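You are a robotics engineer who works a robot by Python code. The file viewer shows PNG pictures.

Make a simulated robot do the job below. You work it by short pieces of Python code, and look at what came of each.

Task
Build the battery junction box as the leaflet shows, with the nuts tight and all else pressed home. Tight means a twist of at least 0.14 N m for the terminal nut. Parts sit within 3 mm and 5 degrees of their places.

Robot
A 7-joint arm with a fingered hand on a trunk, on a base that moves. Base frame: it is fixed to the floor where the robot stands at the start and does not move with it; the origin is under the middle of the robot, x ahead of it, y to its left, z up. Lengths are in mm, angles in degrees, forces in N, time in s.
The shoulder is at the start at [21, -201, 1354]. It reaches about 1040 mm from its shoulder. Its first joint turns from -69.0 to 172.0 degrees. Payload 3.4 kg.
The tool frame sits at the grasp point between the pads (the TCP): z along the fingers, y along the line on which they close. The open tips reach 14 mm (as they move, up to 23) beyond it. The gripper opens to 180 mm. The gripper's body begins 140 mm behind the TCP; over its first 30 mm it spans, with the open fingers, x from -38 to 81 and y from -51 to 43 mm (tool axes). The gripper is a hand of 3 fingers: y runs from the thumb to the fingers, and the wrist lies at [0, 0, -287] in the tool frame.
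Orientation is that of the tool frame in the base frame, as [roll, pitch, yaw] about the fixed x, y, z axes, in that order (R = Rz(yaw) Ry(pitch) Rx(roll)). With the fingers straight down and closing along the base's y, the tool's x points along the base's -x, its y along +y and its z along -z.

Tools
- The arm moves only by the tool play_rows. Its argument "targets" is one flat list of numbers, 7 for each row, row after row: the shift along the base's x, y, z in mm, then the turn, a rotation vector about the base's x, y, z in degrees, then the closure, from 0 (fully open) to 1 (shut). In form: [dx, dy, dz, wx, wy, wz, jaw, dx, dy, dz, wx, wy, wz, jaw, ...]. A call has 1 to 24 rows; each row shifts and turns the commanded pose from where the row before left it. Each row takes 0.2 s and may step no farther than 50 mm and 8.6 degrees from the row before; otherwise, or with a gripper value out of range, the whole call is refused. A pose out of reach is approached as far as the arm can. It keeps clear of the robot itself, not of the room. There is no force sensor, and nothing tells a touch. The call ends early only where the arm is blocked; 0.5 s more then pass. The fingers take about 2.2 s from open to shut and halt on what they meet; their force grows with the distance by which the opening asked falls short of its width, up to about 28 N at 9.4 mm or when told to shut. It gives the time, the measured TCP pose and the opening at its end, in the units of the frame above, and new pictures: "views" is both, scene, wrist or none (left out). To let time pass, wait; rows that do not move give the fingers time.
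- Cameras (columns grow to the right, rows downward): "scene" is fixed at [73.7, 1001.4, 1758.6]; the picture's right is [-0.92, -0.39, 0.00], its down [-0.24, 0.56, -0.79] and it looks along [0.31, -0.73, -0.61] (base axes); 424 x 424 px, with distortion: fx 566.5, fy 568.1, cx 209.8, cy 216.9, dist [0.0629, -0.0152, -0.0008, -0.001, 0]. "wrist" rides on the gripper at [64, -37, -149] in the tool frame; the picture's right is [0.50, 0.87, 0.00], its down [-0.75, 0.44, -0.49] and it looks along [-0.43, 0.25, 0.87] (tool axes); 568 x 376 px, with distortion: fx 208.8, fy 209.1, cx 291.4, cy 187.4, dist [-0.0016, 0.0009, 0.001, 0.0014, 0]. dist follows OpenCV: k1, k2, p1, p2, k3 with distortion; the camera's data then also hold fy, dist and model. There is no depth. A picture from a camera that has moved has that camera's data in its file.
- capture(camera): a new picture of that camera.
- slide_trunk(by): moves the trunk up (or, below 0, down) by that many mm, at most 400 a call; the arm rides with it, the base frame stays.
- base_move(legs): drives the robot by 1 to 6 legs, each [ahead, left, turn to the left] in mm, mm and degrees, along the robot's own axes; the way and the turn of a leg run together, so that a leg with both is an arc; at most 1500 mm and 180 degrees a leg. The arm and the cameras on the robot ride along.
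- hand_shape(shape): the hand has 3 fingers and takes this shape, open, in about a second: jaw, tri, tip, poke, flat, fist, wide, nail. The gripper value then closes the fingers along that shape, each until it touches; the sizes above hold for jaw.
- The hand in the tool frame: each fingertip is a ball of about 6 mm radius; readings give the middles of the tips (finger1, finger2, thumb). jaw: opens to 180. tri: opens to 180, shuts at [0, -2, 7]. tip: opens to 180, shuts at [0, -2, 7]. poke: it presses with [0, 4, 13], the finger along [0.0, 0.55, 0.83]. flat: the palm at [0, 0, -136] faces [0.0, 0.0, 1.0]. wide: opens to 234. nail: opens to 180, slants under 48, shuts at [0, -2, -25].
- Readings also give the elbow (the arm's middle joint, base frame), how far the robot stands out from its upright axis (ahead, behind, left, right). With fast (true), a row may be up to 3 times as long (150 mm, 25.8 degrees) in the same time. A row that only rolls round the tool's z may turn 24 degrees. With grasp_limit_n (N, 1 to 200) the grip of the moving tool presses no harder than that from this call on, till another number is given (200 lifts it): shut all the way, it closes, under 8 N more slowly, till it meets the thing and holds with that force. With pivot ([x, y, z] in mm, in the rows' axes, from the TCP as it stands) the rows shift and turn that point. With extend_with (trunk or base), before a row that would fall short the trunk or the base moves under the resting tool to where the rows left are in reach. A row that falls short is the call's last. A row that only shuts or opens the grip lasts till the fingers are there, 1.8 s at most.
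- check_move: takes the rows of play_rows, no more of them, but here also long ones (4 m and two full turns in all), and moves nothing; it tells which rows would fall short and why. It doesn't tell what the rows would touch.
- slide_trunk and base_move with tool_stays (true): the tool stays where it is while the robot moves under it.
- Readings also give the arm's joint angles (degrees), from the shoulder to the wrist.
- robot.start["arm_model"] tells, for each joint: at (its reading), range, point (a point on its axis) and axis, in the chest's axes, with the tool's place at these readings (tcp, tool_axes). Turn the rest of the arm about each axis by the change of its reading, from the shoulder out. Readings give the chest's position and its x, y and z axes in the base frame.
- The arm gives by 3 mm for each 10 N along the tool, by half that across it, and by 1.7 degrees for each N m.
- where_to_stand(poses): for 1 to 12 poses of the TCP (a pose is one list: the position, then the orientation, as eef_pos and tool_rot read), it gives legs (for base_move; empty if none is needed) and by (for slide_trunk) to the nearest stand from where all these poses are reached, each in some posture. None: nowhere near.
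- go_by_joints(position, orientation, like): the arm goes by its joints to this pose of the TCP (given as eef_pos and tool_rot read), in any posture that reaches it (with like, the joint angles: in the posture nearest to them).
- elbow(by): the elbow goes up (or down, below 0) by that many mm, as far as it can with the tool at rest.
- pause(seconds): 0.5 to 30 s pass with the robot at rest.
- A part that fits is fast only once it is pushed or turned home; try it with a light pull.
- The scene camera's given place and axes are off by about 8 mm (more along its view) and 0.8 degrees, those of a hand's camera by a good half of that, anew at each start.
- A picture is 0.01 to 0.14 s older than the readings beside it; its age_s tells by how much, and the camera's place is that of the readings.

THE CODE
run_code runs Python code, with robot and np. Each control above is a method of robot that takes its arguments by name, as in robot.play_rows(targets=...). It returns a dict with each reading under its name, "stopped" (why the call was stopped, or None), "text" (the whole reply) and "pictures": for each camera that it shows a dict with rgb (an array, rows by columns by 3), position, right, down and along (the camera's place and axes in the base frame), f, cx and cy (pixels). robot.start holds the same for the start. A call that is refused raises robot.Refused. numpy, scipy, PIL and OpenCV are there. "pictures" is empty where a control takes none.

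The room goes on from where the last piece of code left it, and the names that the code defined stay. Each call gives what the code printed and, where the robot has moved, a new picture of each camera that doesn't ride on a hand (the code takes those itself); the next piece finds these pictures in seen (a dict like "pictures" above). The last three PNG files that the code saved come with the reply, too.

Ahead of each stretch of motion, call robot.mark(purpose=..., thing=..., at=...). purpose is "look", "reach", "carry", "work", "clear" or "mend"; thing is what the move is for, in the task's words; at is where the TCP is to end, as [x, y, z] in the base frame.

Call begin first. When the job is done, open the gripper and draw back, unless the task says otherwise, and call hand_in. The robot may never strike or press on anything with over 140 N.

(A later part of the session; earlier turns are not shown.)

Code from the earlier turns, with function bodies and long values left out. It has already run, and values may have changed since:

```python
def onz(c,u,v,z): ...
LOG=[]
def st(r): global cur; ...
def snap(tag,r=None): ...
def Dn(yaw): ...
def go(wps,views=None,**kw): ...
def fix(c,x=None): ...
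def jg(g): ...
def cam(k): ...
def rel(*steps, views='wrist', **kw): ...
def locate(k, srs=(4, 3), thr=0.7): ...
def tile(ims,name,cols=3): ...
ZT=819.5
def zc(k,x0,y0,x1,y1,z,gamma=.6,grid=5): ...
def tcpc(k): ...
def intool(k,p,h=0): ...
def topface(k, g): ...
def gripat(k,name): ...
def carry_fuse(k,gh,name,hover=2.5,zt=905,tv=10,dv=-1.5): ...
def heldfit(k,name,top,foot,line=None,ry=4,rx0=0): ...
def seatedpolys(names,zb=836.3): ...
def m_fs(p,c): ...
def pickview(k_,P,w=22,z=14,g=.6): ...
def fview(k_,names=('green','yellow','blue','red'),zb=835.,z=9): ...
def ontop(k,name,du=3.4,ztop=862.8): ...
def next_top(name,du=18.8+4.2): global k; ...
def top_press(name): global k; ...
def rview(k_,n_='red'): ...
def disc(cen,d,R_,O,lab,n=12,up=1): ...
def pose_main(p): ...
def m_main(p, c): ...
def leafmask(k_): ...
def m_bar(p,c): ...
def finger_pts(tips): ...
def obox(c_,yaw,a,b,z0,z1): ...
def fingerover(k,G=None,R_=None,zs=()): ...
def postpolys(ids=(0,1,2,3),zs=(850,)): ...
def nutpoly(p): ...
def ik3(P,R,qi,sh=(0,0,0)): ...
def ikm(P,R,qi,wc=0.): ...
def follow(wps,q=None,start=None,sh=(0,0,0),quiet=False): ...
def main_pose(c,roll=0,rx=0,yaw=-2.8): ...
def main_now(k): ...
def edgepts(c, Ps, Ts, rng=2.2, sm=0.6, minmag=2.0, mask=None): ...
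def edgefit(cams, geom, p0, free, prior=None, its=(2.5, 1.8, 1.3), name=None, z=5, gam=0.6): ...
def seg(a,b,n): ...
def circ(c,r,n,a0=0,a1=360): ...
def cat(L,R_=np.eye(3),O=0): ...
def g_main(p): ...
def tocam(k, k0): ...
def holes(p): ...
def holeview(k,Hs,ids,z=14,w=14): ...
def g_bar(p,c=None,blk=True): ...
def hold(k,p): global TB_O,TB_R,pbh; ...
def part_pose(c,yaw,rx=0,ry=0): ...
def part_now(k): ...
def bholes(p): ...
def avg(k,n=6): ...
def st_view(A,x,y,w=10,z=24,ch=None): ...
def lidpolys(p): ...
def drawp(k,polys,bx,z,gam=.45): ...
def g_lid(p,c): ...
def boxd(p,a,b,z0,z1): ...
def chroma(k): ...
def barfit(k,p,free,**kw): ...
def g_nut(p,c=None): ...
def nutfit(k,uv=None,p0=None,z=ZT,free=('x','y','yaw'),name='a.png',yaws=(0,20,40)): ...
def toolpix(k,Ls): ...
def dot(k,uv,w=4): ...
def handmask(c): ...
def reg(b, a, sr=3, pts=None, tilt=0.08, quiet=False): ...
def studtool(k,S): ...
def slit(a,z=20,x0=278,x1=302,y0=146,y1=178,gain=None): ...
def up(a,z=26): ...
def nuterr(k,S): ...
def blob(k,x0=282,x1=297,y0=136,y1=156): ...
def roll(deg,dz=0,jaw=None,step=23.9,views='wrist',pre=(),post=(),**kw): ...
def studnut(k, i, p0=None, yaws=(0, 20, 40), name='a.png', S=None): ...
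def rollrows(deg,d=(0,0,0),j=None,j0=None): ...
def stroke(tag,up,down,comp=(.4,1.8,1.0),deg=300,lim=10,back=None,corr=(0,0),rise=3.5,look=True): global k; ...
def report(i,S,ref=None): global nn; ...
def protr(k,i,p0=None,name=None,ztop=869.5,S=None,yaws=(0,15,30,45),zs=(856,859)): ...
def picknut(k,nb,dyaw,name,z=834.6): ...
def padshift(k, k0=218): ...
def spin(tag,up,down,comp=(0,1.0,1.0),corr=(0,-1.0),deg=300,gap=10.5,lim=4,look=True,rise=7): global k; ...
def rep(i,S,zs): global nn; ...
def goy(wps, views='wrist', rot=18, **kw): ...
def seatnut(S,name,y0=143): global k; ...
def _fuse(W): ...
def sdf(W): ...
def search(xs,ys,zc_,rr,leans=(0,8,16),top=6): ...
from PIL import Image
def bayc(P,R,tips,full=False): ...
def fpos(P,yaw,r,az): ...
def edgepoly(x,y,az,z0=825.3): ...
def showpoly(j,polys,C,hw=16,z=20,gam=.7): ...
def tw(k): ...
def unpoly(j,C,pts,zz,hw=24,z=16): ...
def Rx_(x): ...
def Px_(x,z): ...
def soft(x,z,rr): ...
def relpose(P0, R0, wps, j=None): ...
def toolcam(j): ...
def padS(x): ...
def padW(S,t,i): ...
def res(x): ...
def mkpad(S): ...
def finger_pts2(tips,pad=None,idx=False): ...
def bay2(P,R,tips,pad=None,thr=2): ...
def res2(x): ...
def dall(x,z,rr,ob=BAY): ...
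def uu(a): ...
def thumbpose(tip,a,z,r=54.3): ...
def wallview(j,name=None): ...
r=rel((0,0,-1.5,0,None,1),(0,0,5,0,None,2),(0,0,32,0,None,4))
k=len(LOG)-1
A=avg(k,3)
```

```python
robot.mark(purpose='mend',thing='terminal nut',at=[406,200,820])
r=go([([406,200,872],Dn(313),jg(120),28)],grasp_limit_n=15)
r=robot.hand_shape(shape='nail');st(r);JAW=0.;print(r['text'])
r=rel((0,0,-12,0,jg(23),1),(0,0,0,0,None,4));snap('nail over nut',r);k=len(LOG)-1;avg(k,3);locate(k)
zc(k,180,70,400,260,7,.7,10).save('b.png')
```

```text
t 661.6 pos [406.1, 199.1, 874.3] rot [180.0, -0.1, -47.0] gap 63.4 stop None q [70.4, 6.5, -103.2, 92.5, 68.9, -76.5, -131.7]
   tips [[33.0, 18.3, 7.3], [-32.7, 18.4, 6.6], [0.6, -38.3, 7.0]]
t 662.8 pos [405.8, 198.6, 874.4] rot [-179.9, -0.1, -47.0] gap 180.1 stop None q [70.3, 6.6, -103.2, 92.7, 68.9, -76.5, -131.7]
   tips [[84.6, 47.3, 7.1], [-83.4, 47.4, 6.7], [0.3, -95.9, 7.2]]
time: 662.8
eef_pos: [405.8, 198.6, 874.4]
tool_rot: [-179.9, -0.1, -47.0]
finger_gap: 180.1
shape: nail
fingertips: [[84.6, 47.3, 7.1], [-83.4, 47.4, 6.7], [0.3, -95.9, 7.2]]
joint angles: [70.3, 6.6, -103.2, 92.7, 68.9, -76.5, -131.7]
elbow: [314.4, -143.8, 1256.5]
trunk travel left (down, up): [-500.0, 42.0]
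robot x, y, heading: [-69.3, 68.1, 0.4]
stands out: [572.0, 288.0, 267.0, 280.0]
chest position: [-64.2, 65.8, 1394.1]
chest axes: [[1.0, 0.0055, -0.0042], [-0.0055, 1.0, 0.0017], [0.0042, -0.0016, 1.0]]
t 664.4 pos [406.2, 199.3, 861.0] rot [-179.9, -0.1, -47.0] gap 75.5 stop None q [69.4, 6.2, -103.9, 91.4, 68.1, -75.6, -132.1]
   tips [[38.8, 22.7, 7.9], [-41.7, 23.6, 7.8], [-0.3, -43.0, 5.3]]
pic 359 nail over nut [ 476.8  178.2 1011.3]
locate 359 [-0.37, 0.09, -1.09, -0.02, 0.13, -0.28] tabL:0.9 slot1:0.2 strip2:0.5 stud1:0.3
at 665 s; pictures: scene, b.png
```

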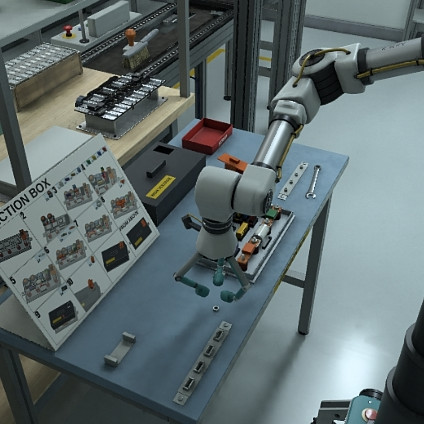

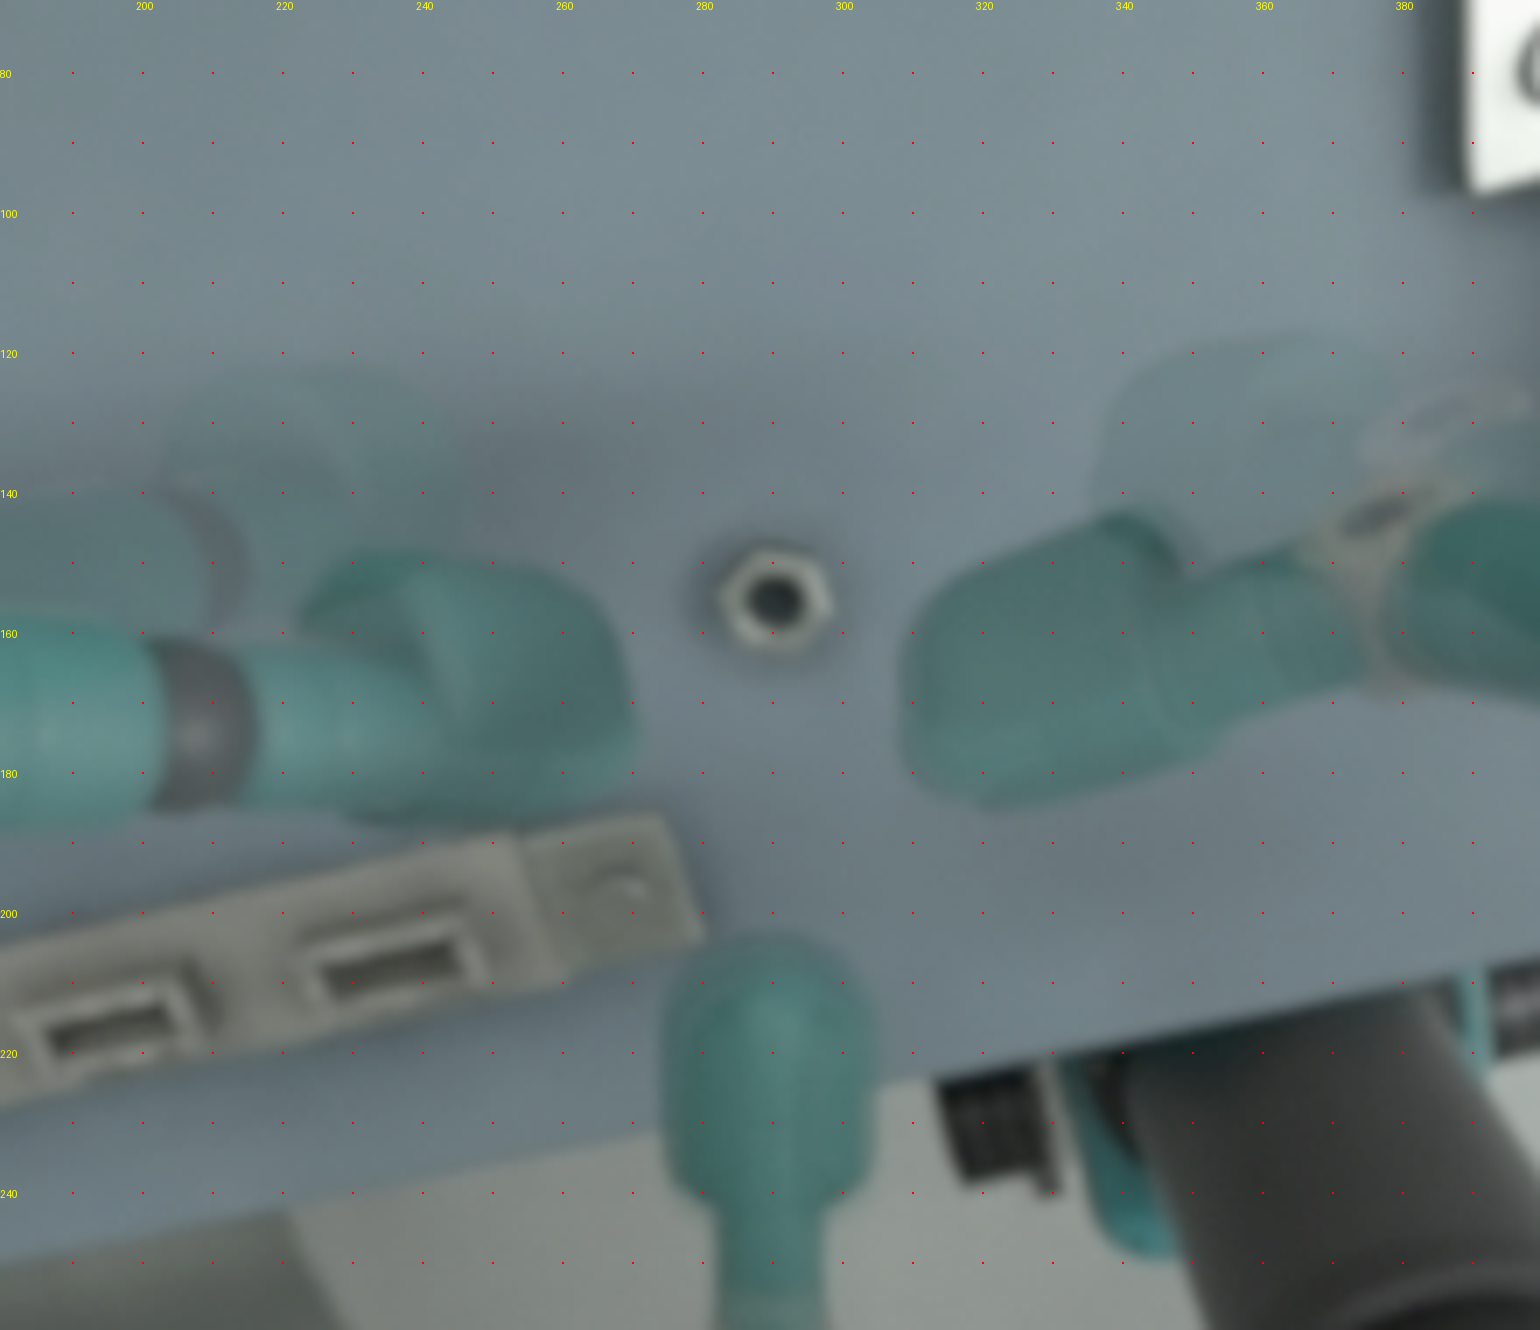

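```python
r=robot.pause(seconds=.5);st(r);snap('nail over nut 2');k=len(LOG)-1;avg(k,4);locate(k)
nA=nutfit(k,uv=(290.3,155.2),z=ZT);print(intool(k,nA))
sc=np.mean([robot.capture(camera='scene')['pictures']['scene']['rgb'] for i in range(6)],0).astype('u1')
Image.fromarray(sc[240:330,165:265]).resize((1400,1260),Image.BICUBIC).save('b.png')
```

```text
t 665.6 pos [405.9, 198.9, 861.0] rot [180.0, -0.1, -47.0] gap 22.8 stop None q [69.4, 6.2, -103.9, 91.5, 68.1, -75.6, -132.0]
   tips [[13.2, 8.4, -26.9], [-14.8, 8.5, -26.9], [0.6, -15.2, -27.2]]
pic 360 nail over nut 2 [ 476.5  177.8 1011.4]
locate 360 [-0.39, -0.46, -1.14, -0.0, 0.03, -0.1] tabL:1.3 stud1:0.3
x=405.70(0.14) y=198.64(0.13) yaw=3.32(3.77) med 0.18
x=405.72(0.13) y=198.67(0.12) yaw=4.94(3.47) med 0.13
x=405.72(0.14) y=198.65(0.13) yaw=63.67(3.51) med 0.17
x=405.71(0.14) y=198.65(0.13) yaw=3.36(3.61) med 0.18
[-0.7  1.5 43. ]
at 666 s; pictures: scene, a.png, b.png
```

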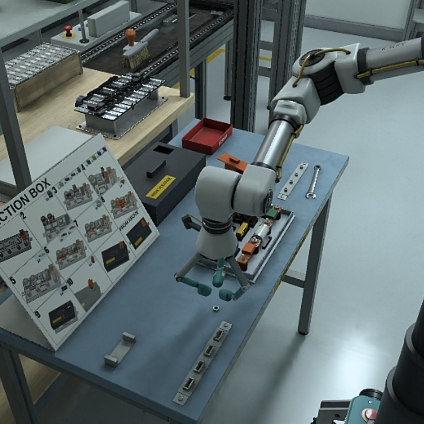

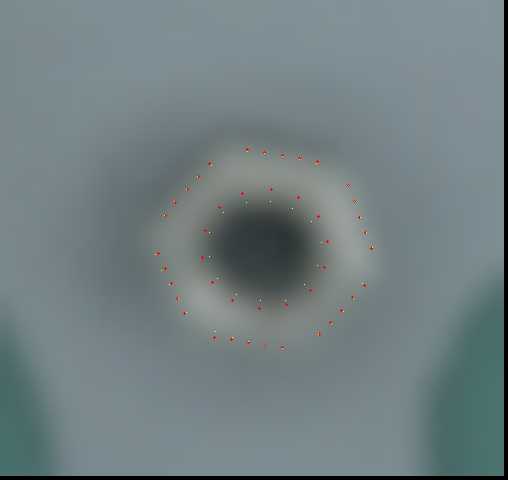

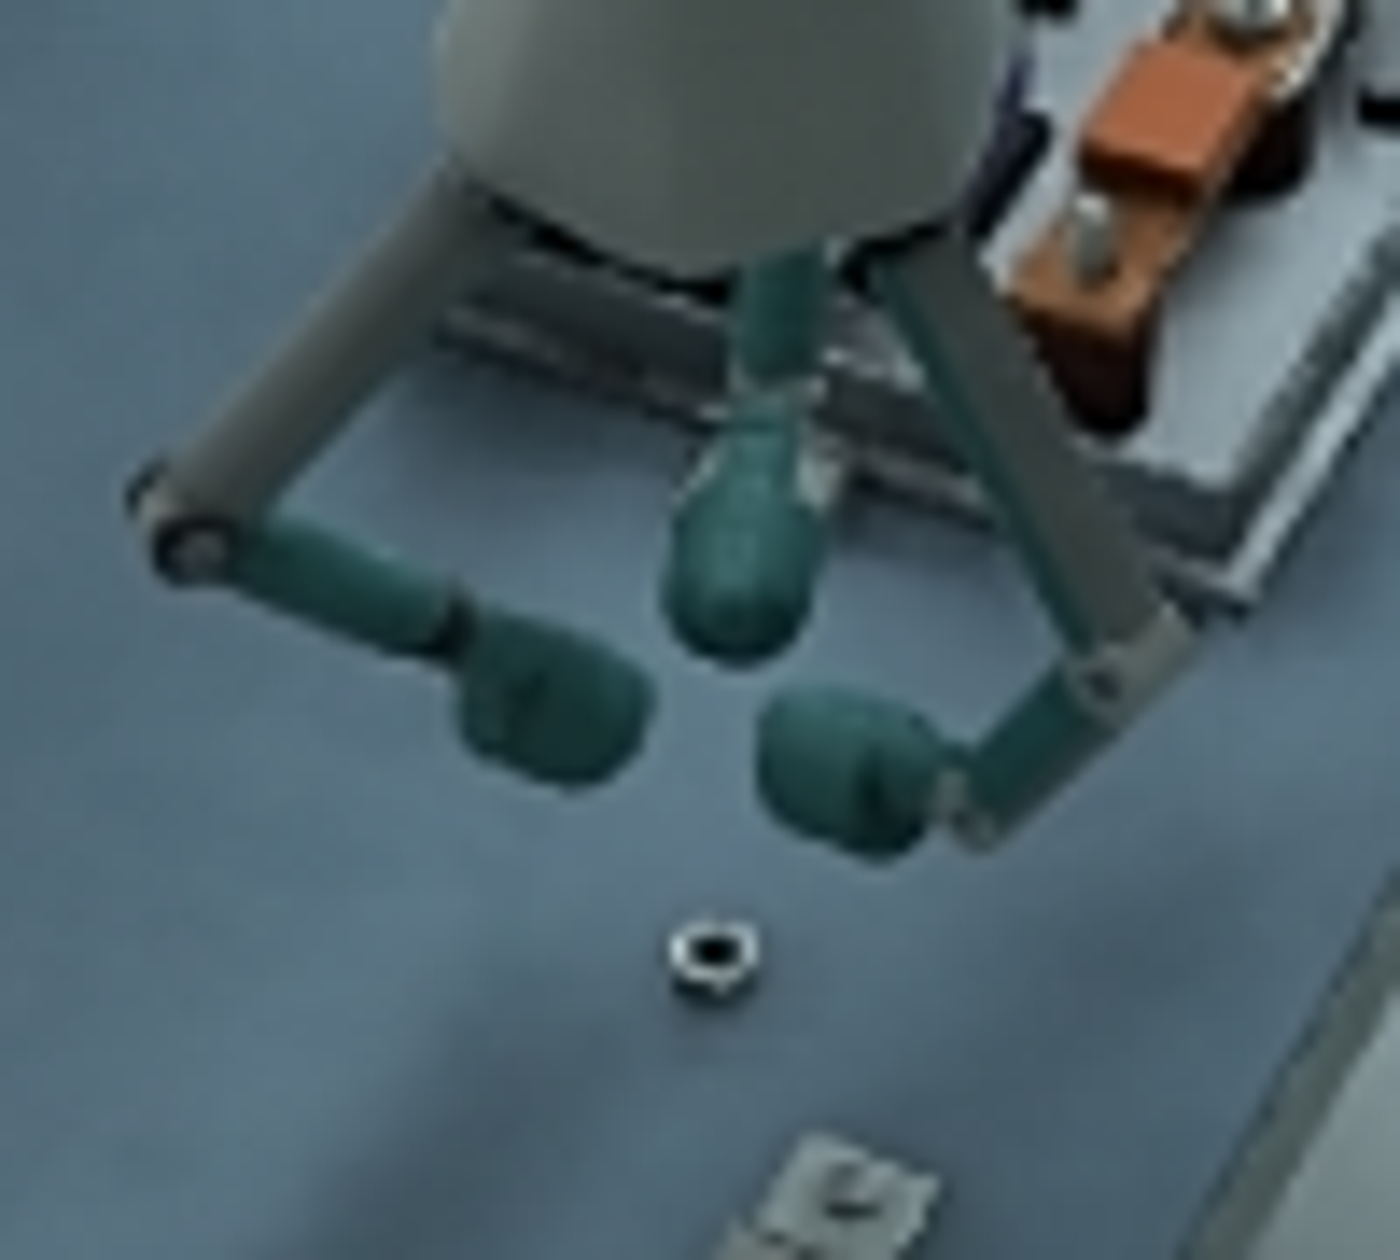

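```python
follow([('pick',[405.7,198.7,800],Dn(243)),('up',[405.7,198.7,865],Dn(243)),('stud',[398,54.5,865],Dn(238)),('dn',[398,54.5,843],Dn(238))])
robot.mark(purpose='reach',thing='terminal nut',at=[405.7,198.7,800])
r=goy([([405.7,199,815],-69.6,None,12)],fast=True);snap('nail low',r);k=len(LOG)-1;avg(k,4);locate(k)
nb=nutfit(k,p0=nA,yaws=(3.4,));print(intool(k,nb),tcpc(k)[0])
zc(k,210,110,370,260,8,.7,10).save('b.png')
```

```text
pick         [ 57.   6. -97.  84.  58. -77. -69.] err 0.0
  up           [ 61.   8. -94.  92.  61. -83. -66.] err 0.0
  stud         [ 60.  28. -93. 108.  59. -82. -65.] err 0.0
  dn           [ 59.  28. -94. 106.  58. -80. -66.] err 0.0
t 667.1 pos [404.8, 198.1, 816.0] rot [179.9, 0.0, -116.8] gap 22.9 stop None q [59.0, 5.4, -97.6, 85.3, 59.3, -78.4, -67.7]
   tips [[15.2, 8.9, -23.6], [-15.9, 9.4, -23.6], [0.5, -18.2, -26.2]]
pic 361 nail low [408.8 125.2 964.4]
locate 361 [-0.65, 0.67, 0.03, -0.03, -0.03, 0.01] strip2:0.1
x=404.86(0.11) y=198.20(0.11) yaw=-0.01(3.22) med 0.14
x=404.86(0.11) y=198.19(0.10) yaw=0.03(3.36) med 0.17
[ 1.4 -0.4 -4.3] [405.2 199.6 815.2]
at 667 s; pictures: scene, a.png, b.png
```

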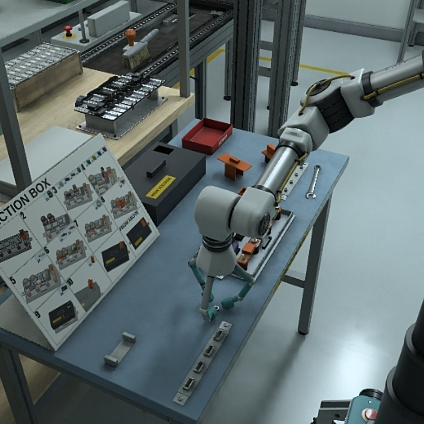

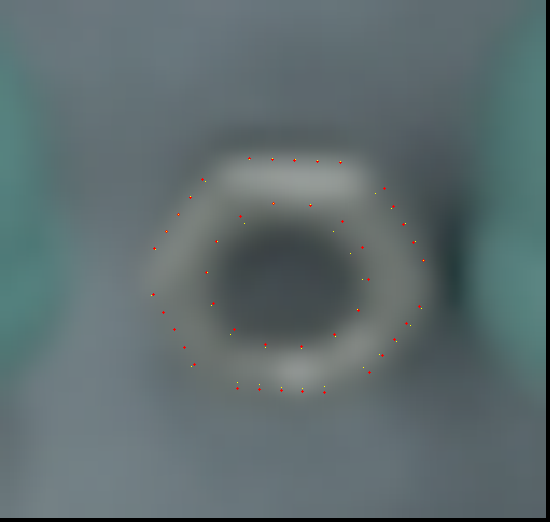

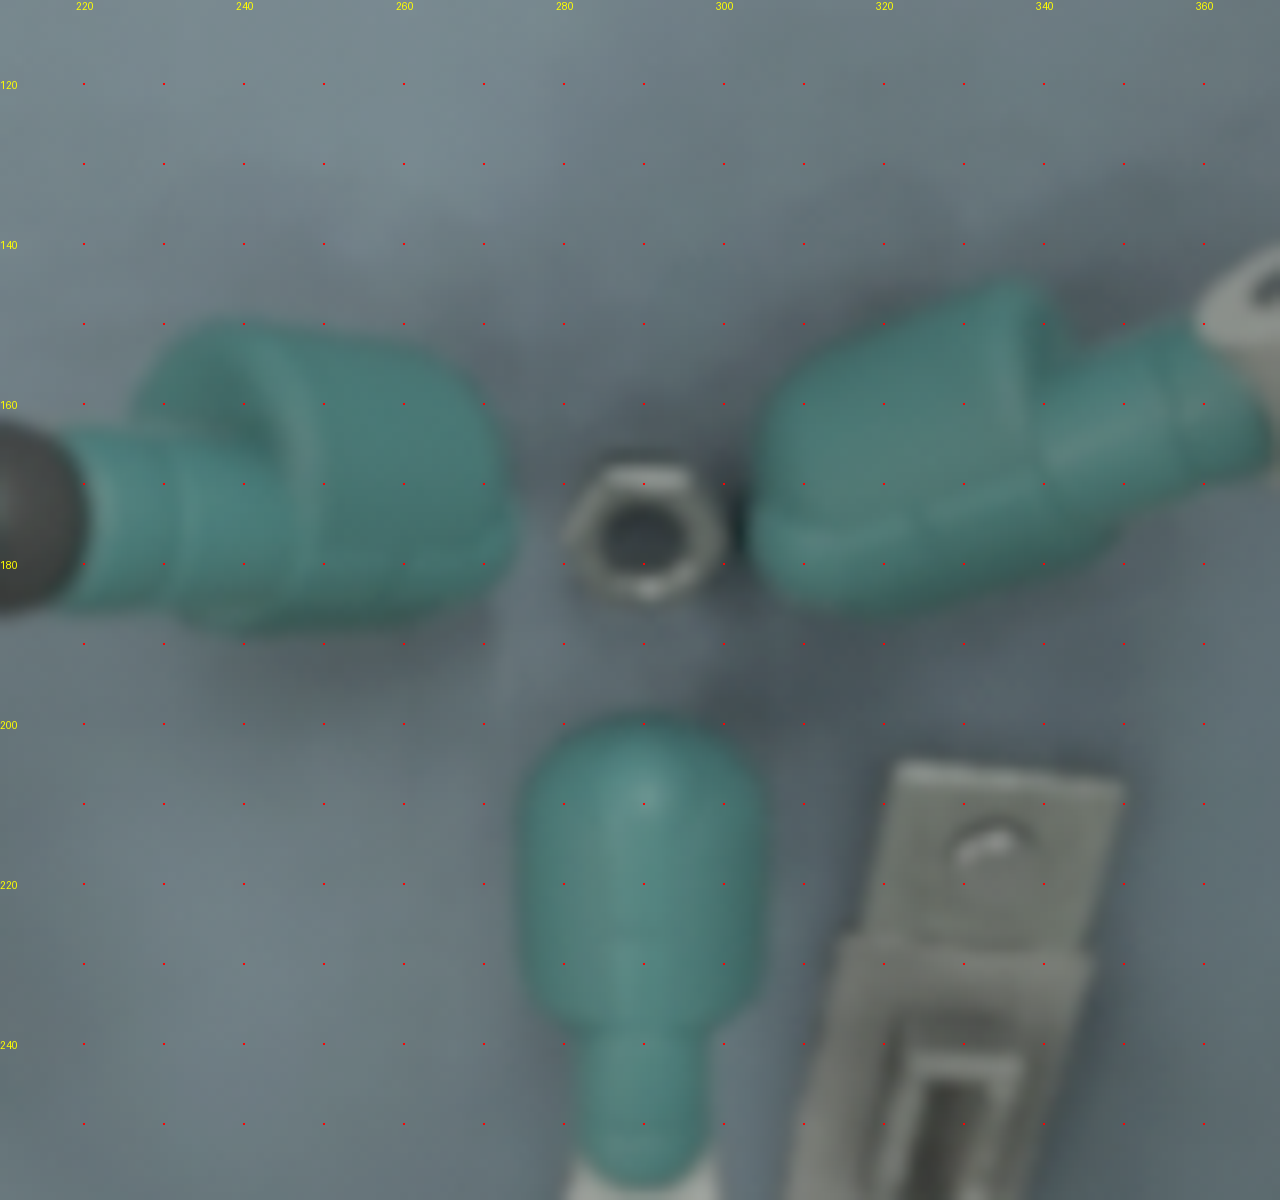

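```python
P,R=tcpc(k);io=intool(k,nb);d=R@np.r_[io[:2]-[0,-.5],0];print(d)
r=rel((d[0],d[1],-5,-2,None,1),(0,0,-4,0,None,1));snap('nail lower',r);k=len(LOG)-1;avg(k,2);nb=nutfit(k,p0=nb,yaws=(1,));print(intool(k,nb),tcpc(k)[0])
r=rel((0,0,-4,0,None,2));snap('nail lower 2',r);k=len(LOG)-1;avg(k,2);nb=nutfit(k,p0=nb,yaws=(1,));print(intool(k,nb),tcpc(k)[0])
tile([zc(j,225,135,355,245,7,.7,10) for j in (k-1,k)],'b.png',2)
```

```text
[-0.8 -1.2 -0. ]
t 667.9 pos [404.7, 197.7, 806.8] rot [179.8, -0.1, -118.3] gap 22.9 stop None q [58.2, 5.2, -97.6, 84.2, 58.8, -77.8, -66.7]
   tips [[15.2, 8.9, -23.6], [-15.9, 9.4, -23.6], [0.5, -18.2, -26.2]]
pic 362 nail lower [407.1 123.9 956.6]
x=404.83(0.09) y=198.16(0.09) yaw=2.21(2.92) med 0.07
x=404.84(0.09) y=198.15(0.09) yaw=2.24(3.12) med 0.09
[ -0.7  -0.1 -12.4] [404.3 197.6 807.1]
t 668.7 pos [405.0, 197.3, 803.5] rot [179.8, -0.1, -118.5] gap 22.9 stop None q [57.9, 5.1, -97.8, 83.5, 58.6, -77.4, -66.9]
   tips [[15.2, 8.9, -23.6], [-15.9, 9.4, -23.6], [0.5, -18.2, -26.2]]
pic 363 nail lower 2 [406.8 123.8 952.5]
x=404.42(0.10) y=198.17(0.10) yaw=0.69(2.99) med 0.18
x=404.41(0.11) y=198.19(0.10) yaw=1.06(3.18) med 0.17
[ -0.6   0.3 -16.5] [404.3 197.5 803. ]
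at 669 s; pictures: scene, a.png, b.png
```

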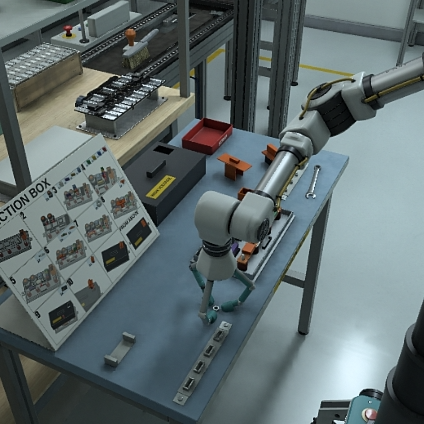

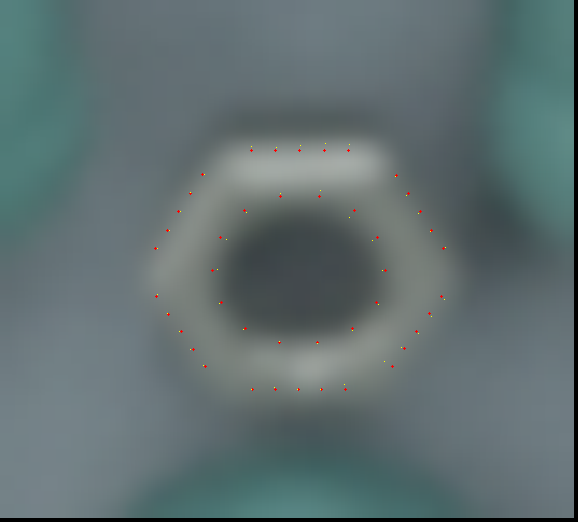

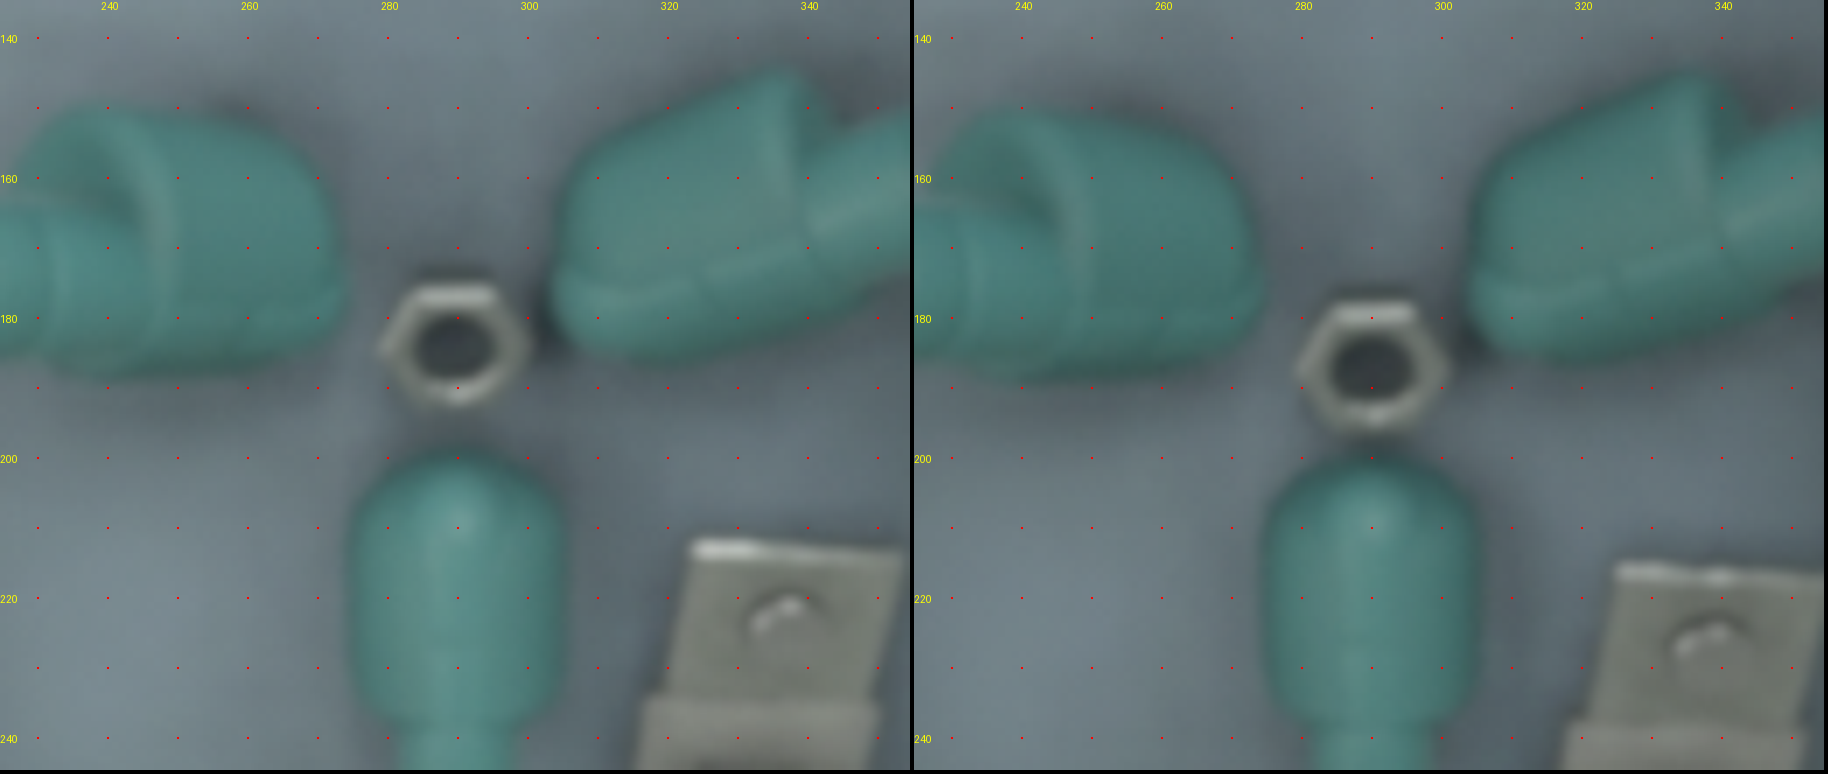

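```python
r=rel((0,0,-3,0,None,2));snap('nail on table',r);k=len(LOG)-1;print(tcpc(k)[0])
r=rel((0,0,0,0,1.0,1),grasp_limit_n=5);snap('nail closed',r);k=len(LOG)-1;avg(k,3);print(tcpc(k)[0])
tile([zc(j,235,145,345,235,8,.7,10) for j in (k-1,k)],'b.png',2)
```

```text
t 669.4 pos [406.3, 197.6, 802.6] rot [179.9, 0.1, -118.6] gap 23.0 stop None q [57.8, 5.1, -97.8, 83.4, 58.4, -77.2, -67.0]
   tips [[14.9, 9.0, -25.1], [-15.6, 8.7, -25.4], [0.1, -16.1, -24.8]]
pic 364 nail on table [406.8 123.8 952.9]
[404.9 197.8 803.5]
t 670.3 pos [406.4, 197.7, 802.7] rot [179.9, 0.1, -118.6] gap 10.4 stop None q [57.8, 5.0, -97.8, 83.3, 58.5, -77.2, -67.1]
   tips [[10.1, 5.8, -24.0], [-11.1, 6.2, -24.4], [-0.1, -11.0, -24.4]]
pic 365 nail closed [407.1 123.9 952.9]
[405.2 197.9 803.5]
at 670 s; pictures: scene, b.png
```

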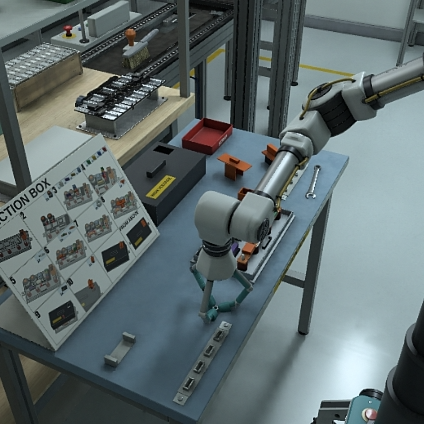

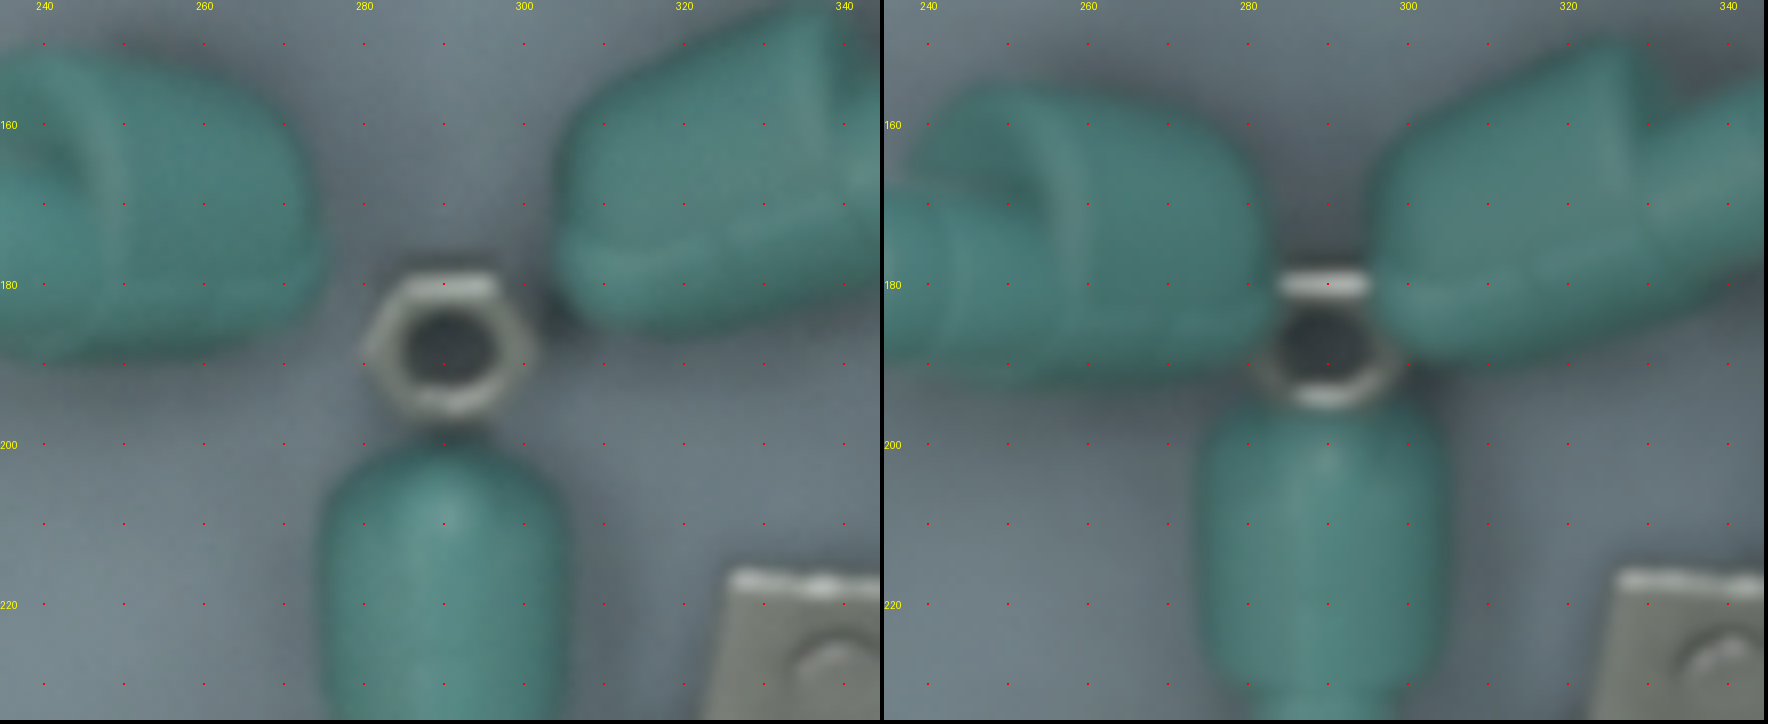

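```python
robot.mark(purpose='carry',thing='terminal nut',at=[398,54.5,846])
r=rel((0,0,48,0,None,6));snap('nail lifted',r);k=len(LOG)-1;avg(k,4);print(tcpc(k)[0])
tile([zc(j,260,160,320,215,14,.7,5) for j in (k-1,k)],'b.png',2)
```

```text
t 672.1 pos [404.3, 196.6, 847.3] rot [179.8, 0.0, -118.6] gap 11.5 stop None q [60.6, 6.8, -95.4, 89.4, 60.5, -81.7, -65.0]
   tips [[9.1, 5.3, -25.0], [-9.5, 4.2, -25.0], [-0.3, -11.4, -26.6]]
pic 366 nail lifted [408.3 123.2 995.8]
[406.1 197.1 846.4]
at 672 s; pictures: scene, b.png
```

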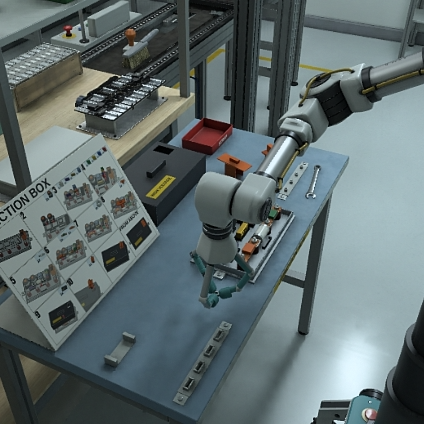

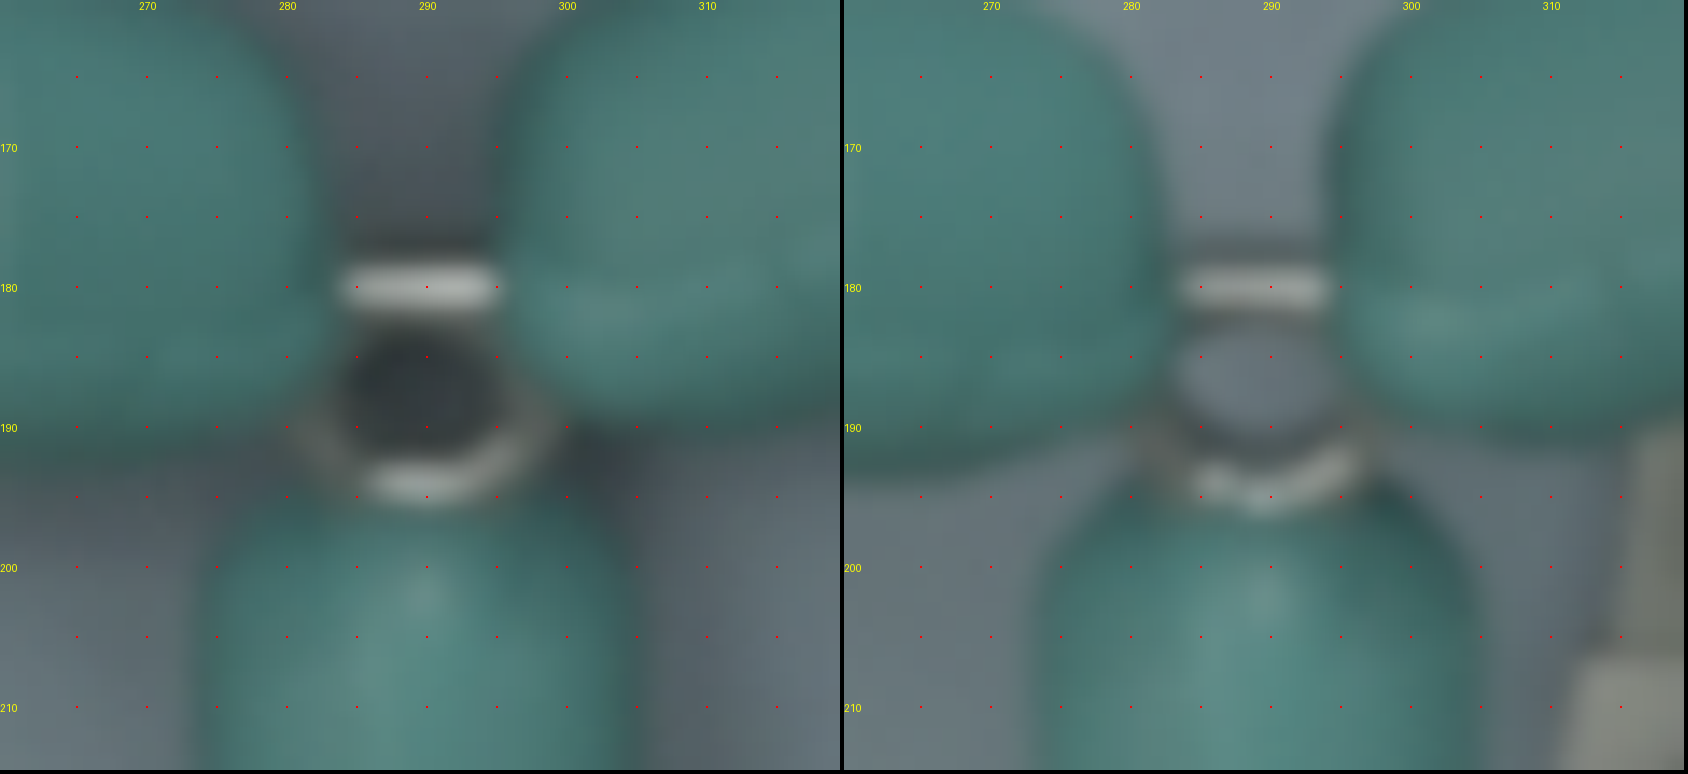

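```python
n0=nutfit(k-1,p0=nb,yaws=(1,),name=None);io0=intool(k-1,n0);print(io0)
tcm=toolcam(k);NOFF2=np.array([0,0,-16.3]);q_=onz(tcm,289.0,187.7,-23.1);NOFF2[:2]=q_[:2];print(NOFF2,onz(toolcam(k-1),289.4,187.6,-23.1))
S1=np.array([398.0,54.5,869.5]);Rs=Dn(239);Ph=S1+[0,0,18]-Rs@NOFF2
r=go([([403,150,872],None,None,14),(Ph+[0,10,2],Rs,None,18),(Ph,Rs,None,6)],'wrist');snap('nail over stud',r);k=len(LOG)-1;avg(k,5);locate(k);print(tcpc(k)[0],Ph)
zc(k,235,110,345,220,12,.7,5).save('b.png')
```

```text
x=405.18(0.22) y=198.98(0.13) yaw=1.07(4.92) med 0.00
x=405.21(0.24) y=198.95(0.14) yaw=1.79(5.09) med 0.00
[ -0.9   0.5 -16. ]
[ -1.    0.2 -16.3] [ -0.9   0.5 -23.1]
t 674.9 pos [397.8, 53.9, 870.7] rot [-179.7, -0.1, -120.7] gap 0.1 stop None q [62.0, 27.4, -94.5, 108.5, 60.3, -82.4, -64.8]
   tips [[4.7, 2.4, -23.7], [-5.2, 3.6, -24.8], [0.8, -5.4, -24.6]]
pic 367 nail over stud [ 396.9  -18.6 1019.4]
locate 367 [-0.54, -0.18, -0.51, -0.12, 0.04, -0.03] pc0:0.4 pc2:0.4 pc5:1.5 strip2:0.3 stud2:3.0
[398.8  54.4 870.1] [397.6  53.5 871.2]
at 675 s; pictures: scene, b.png
```

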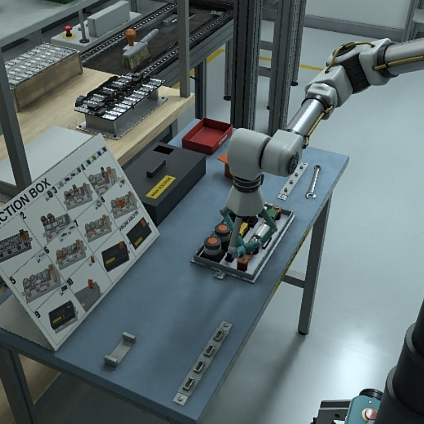

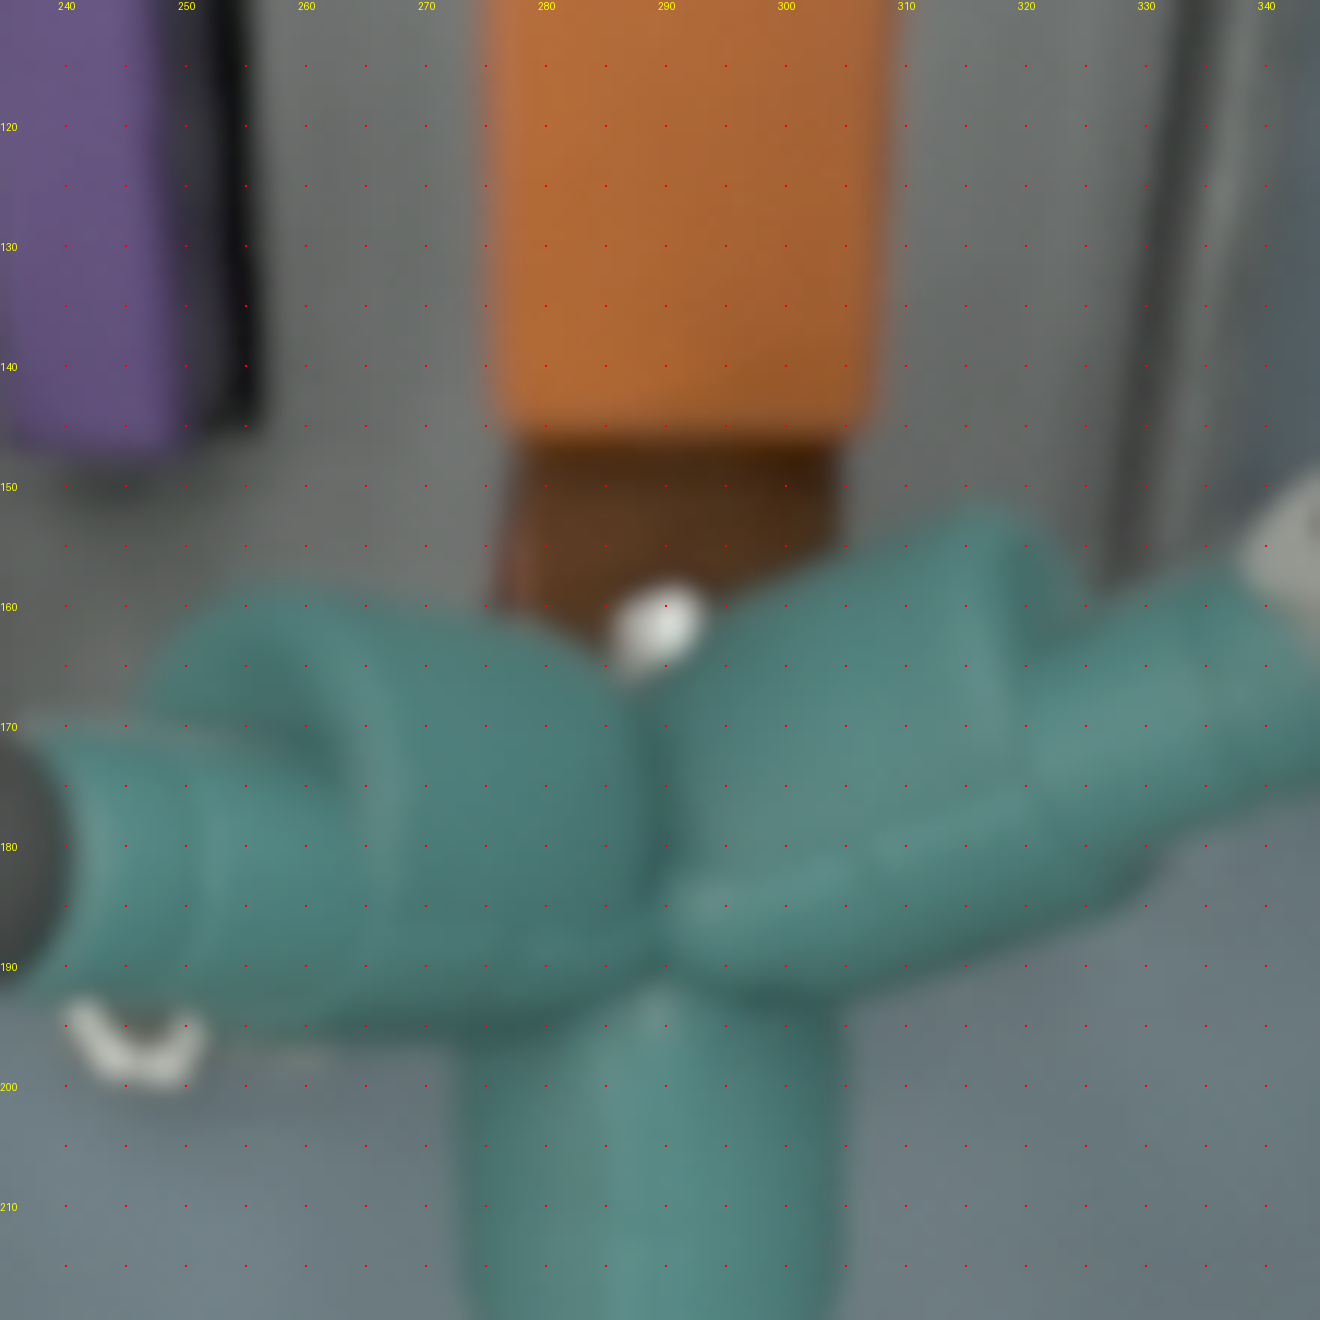

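```python
sc=np.mean([robot.capture(camera='scene')['pictures']['scene']['rgb'] for i in range(6)],0).astype('u1')
Image.fromarray(sc[230:320,175:275]).resize((1400,1260),Image.BICUBIC).save('b.png')
print(onz(cam(k),246,193.5,826.3),onz(cam(k),246,193.5,832.5))
zc(k,200,150,330,240,12,.7,5).save('a.png')
```

```text
[445.  100.1 826.3] [443.5  96.4 832.5]
at 675 s; pictures: b.png, a.png
```

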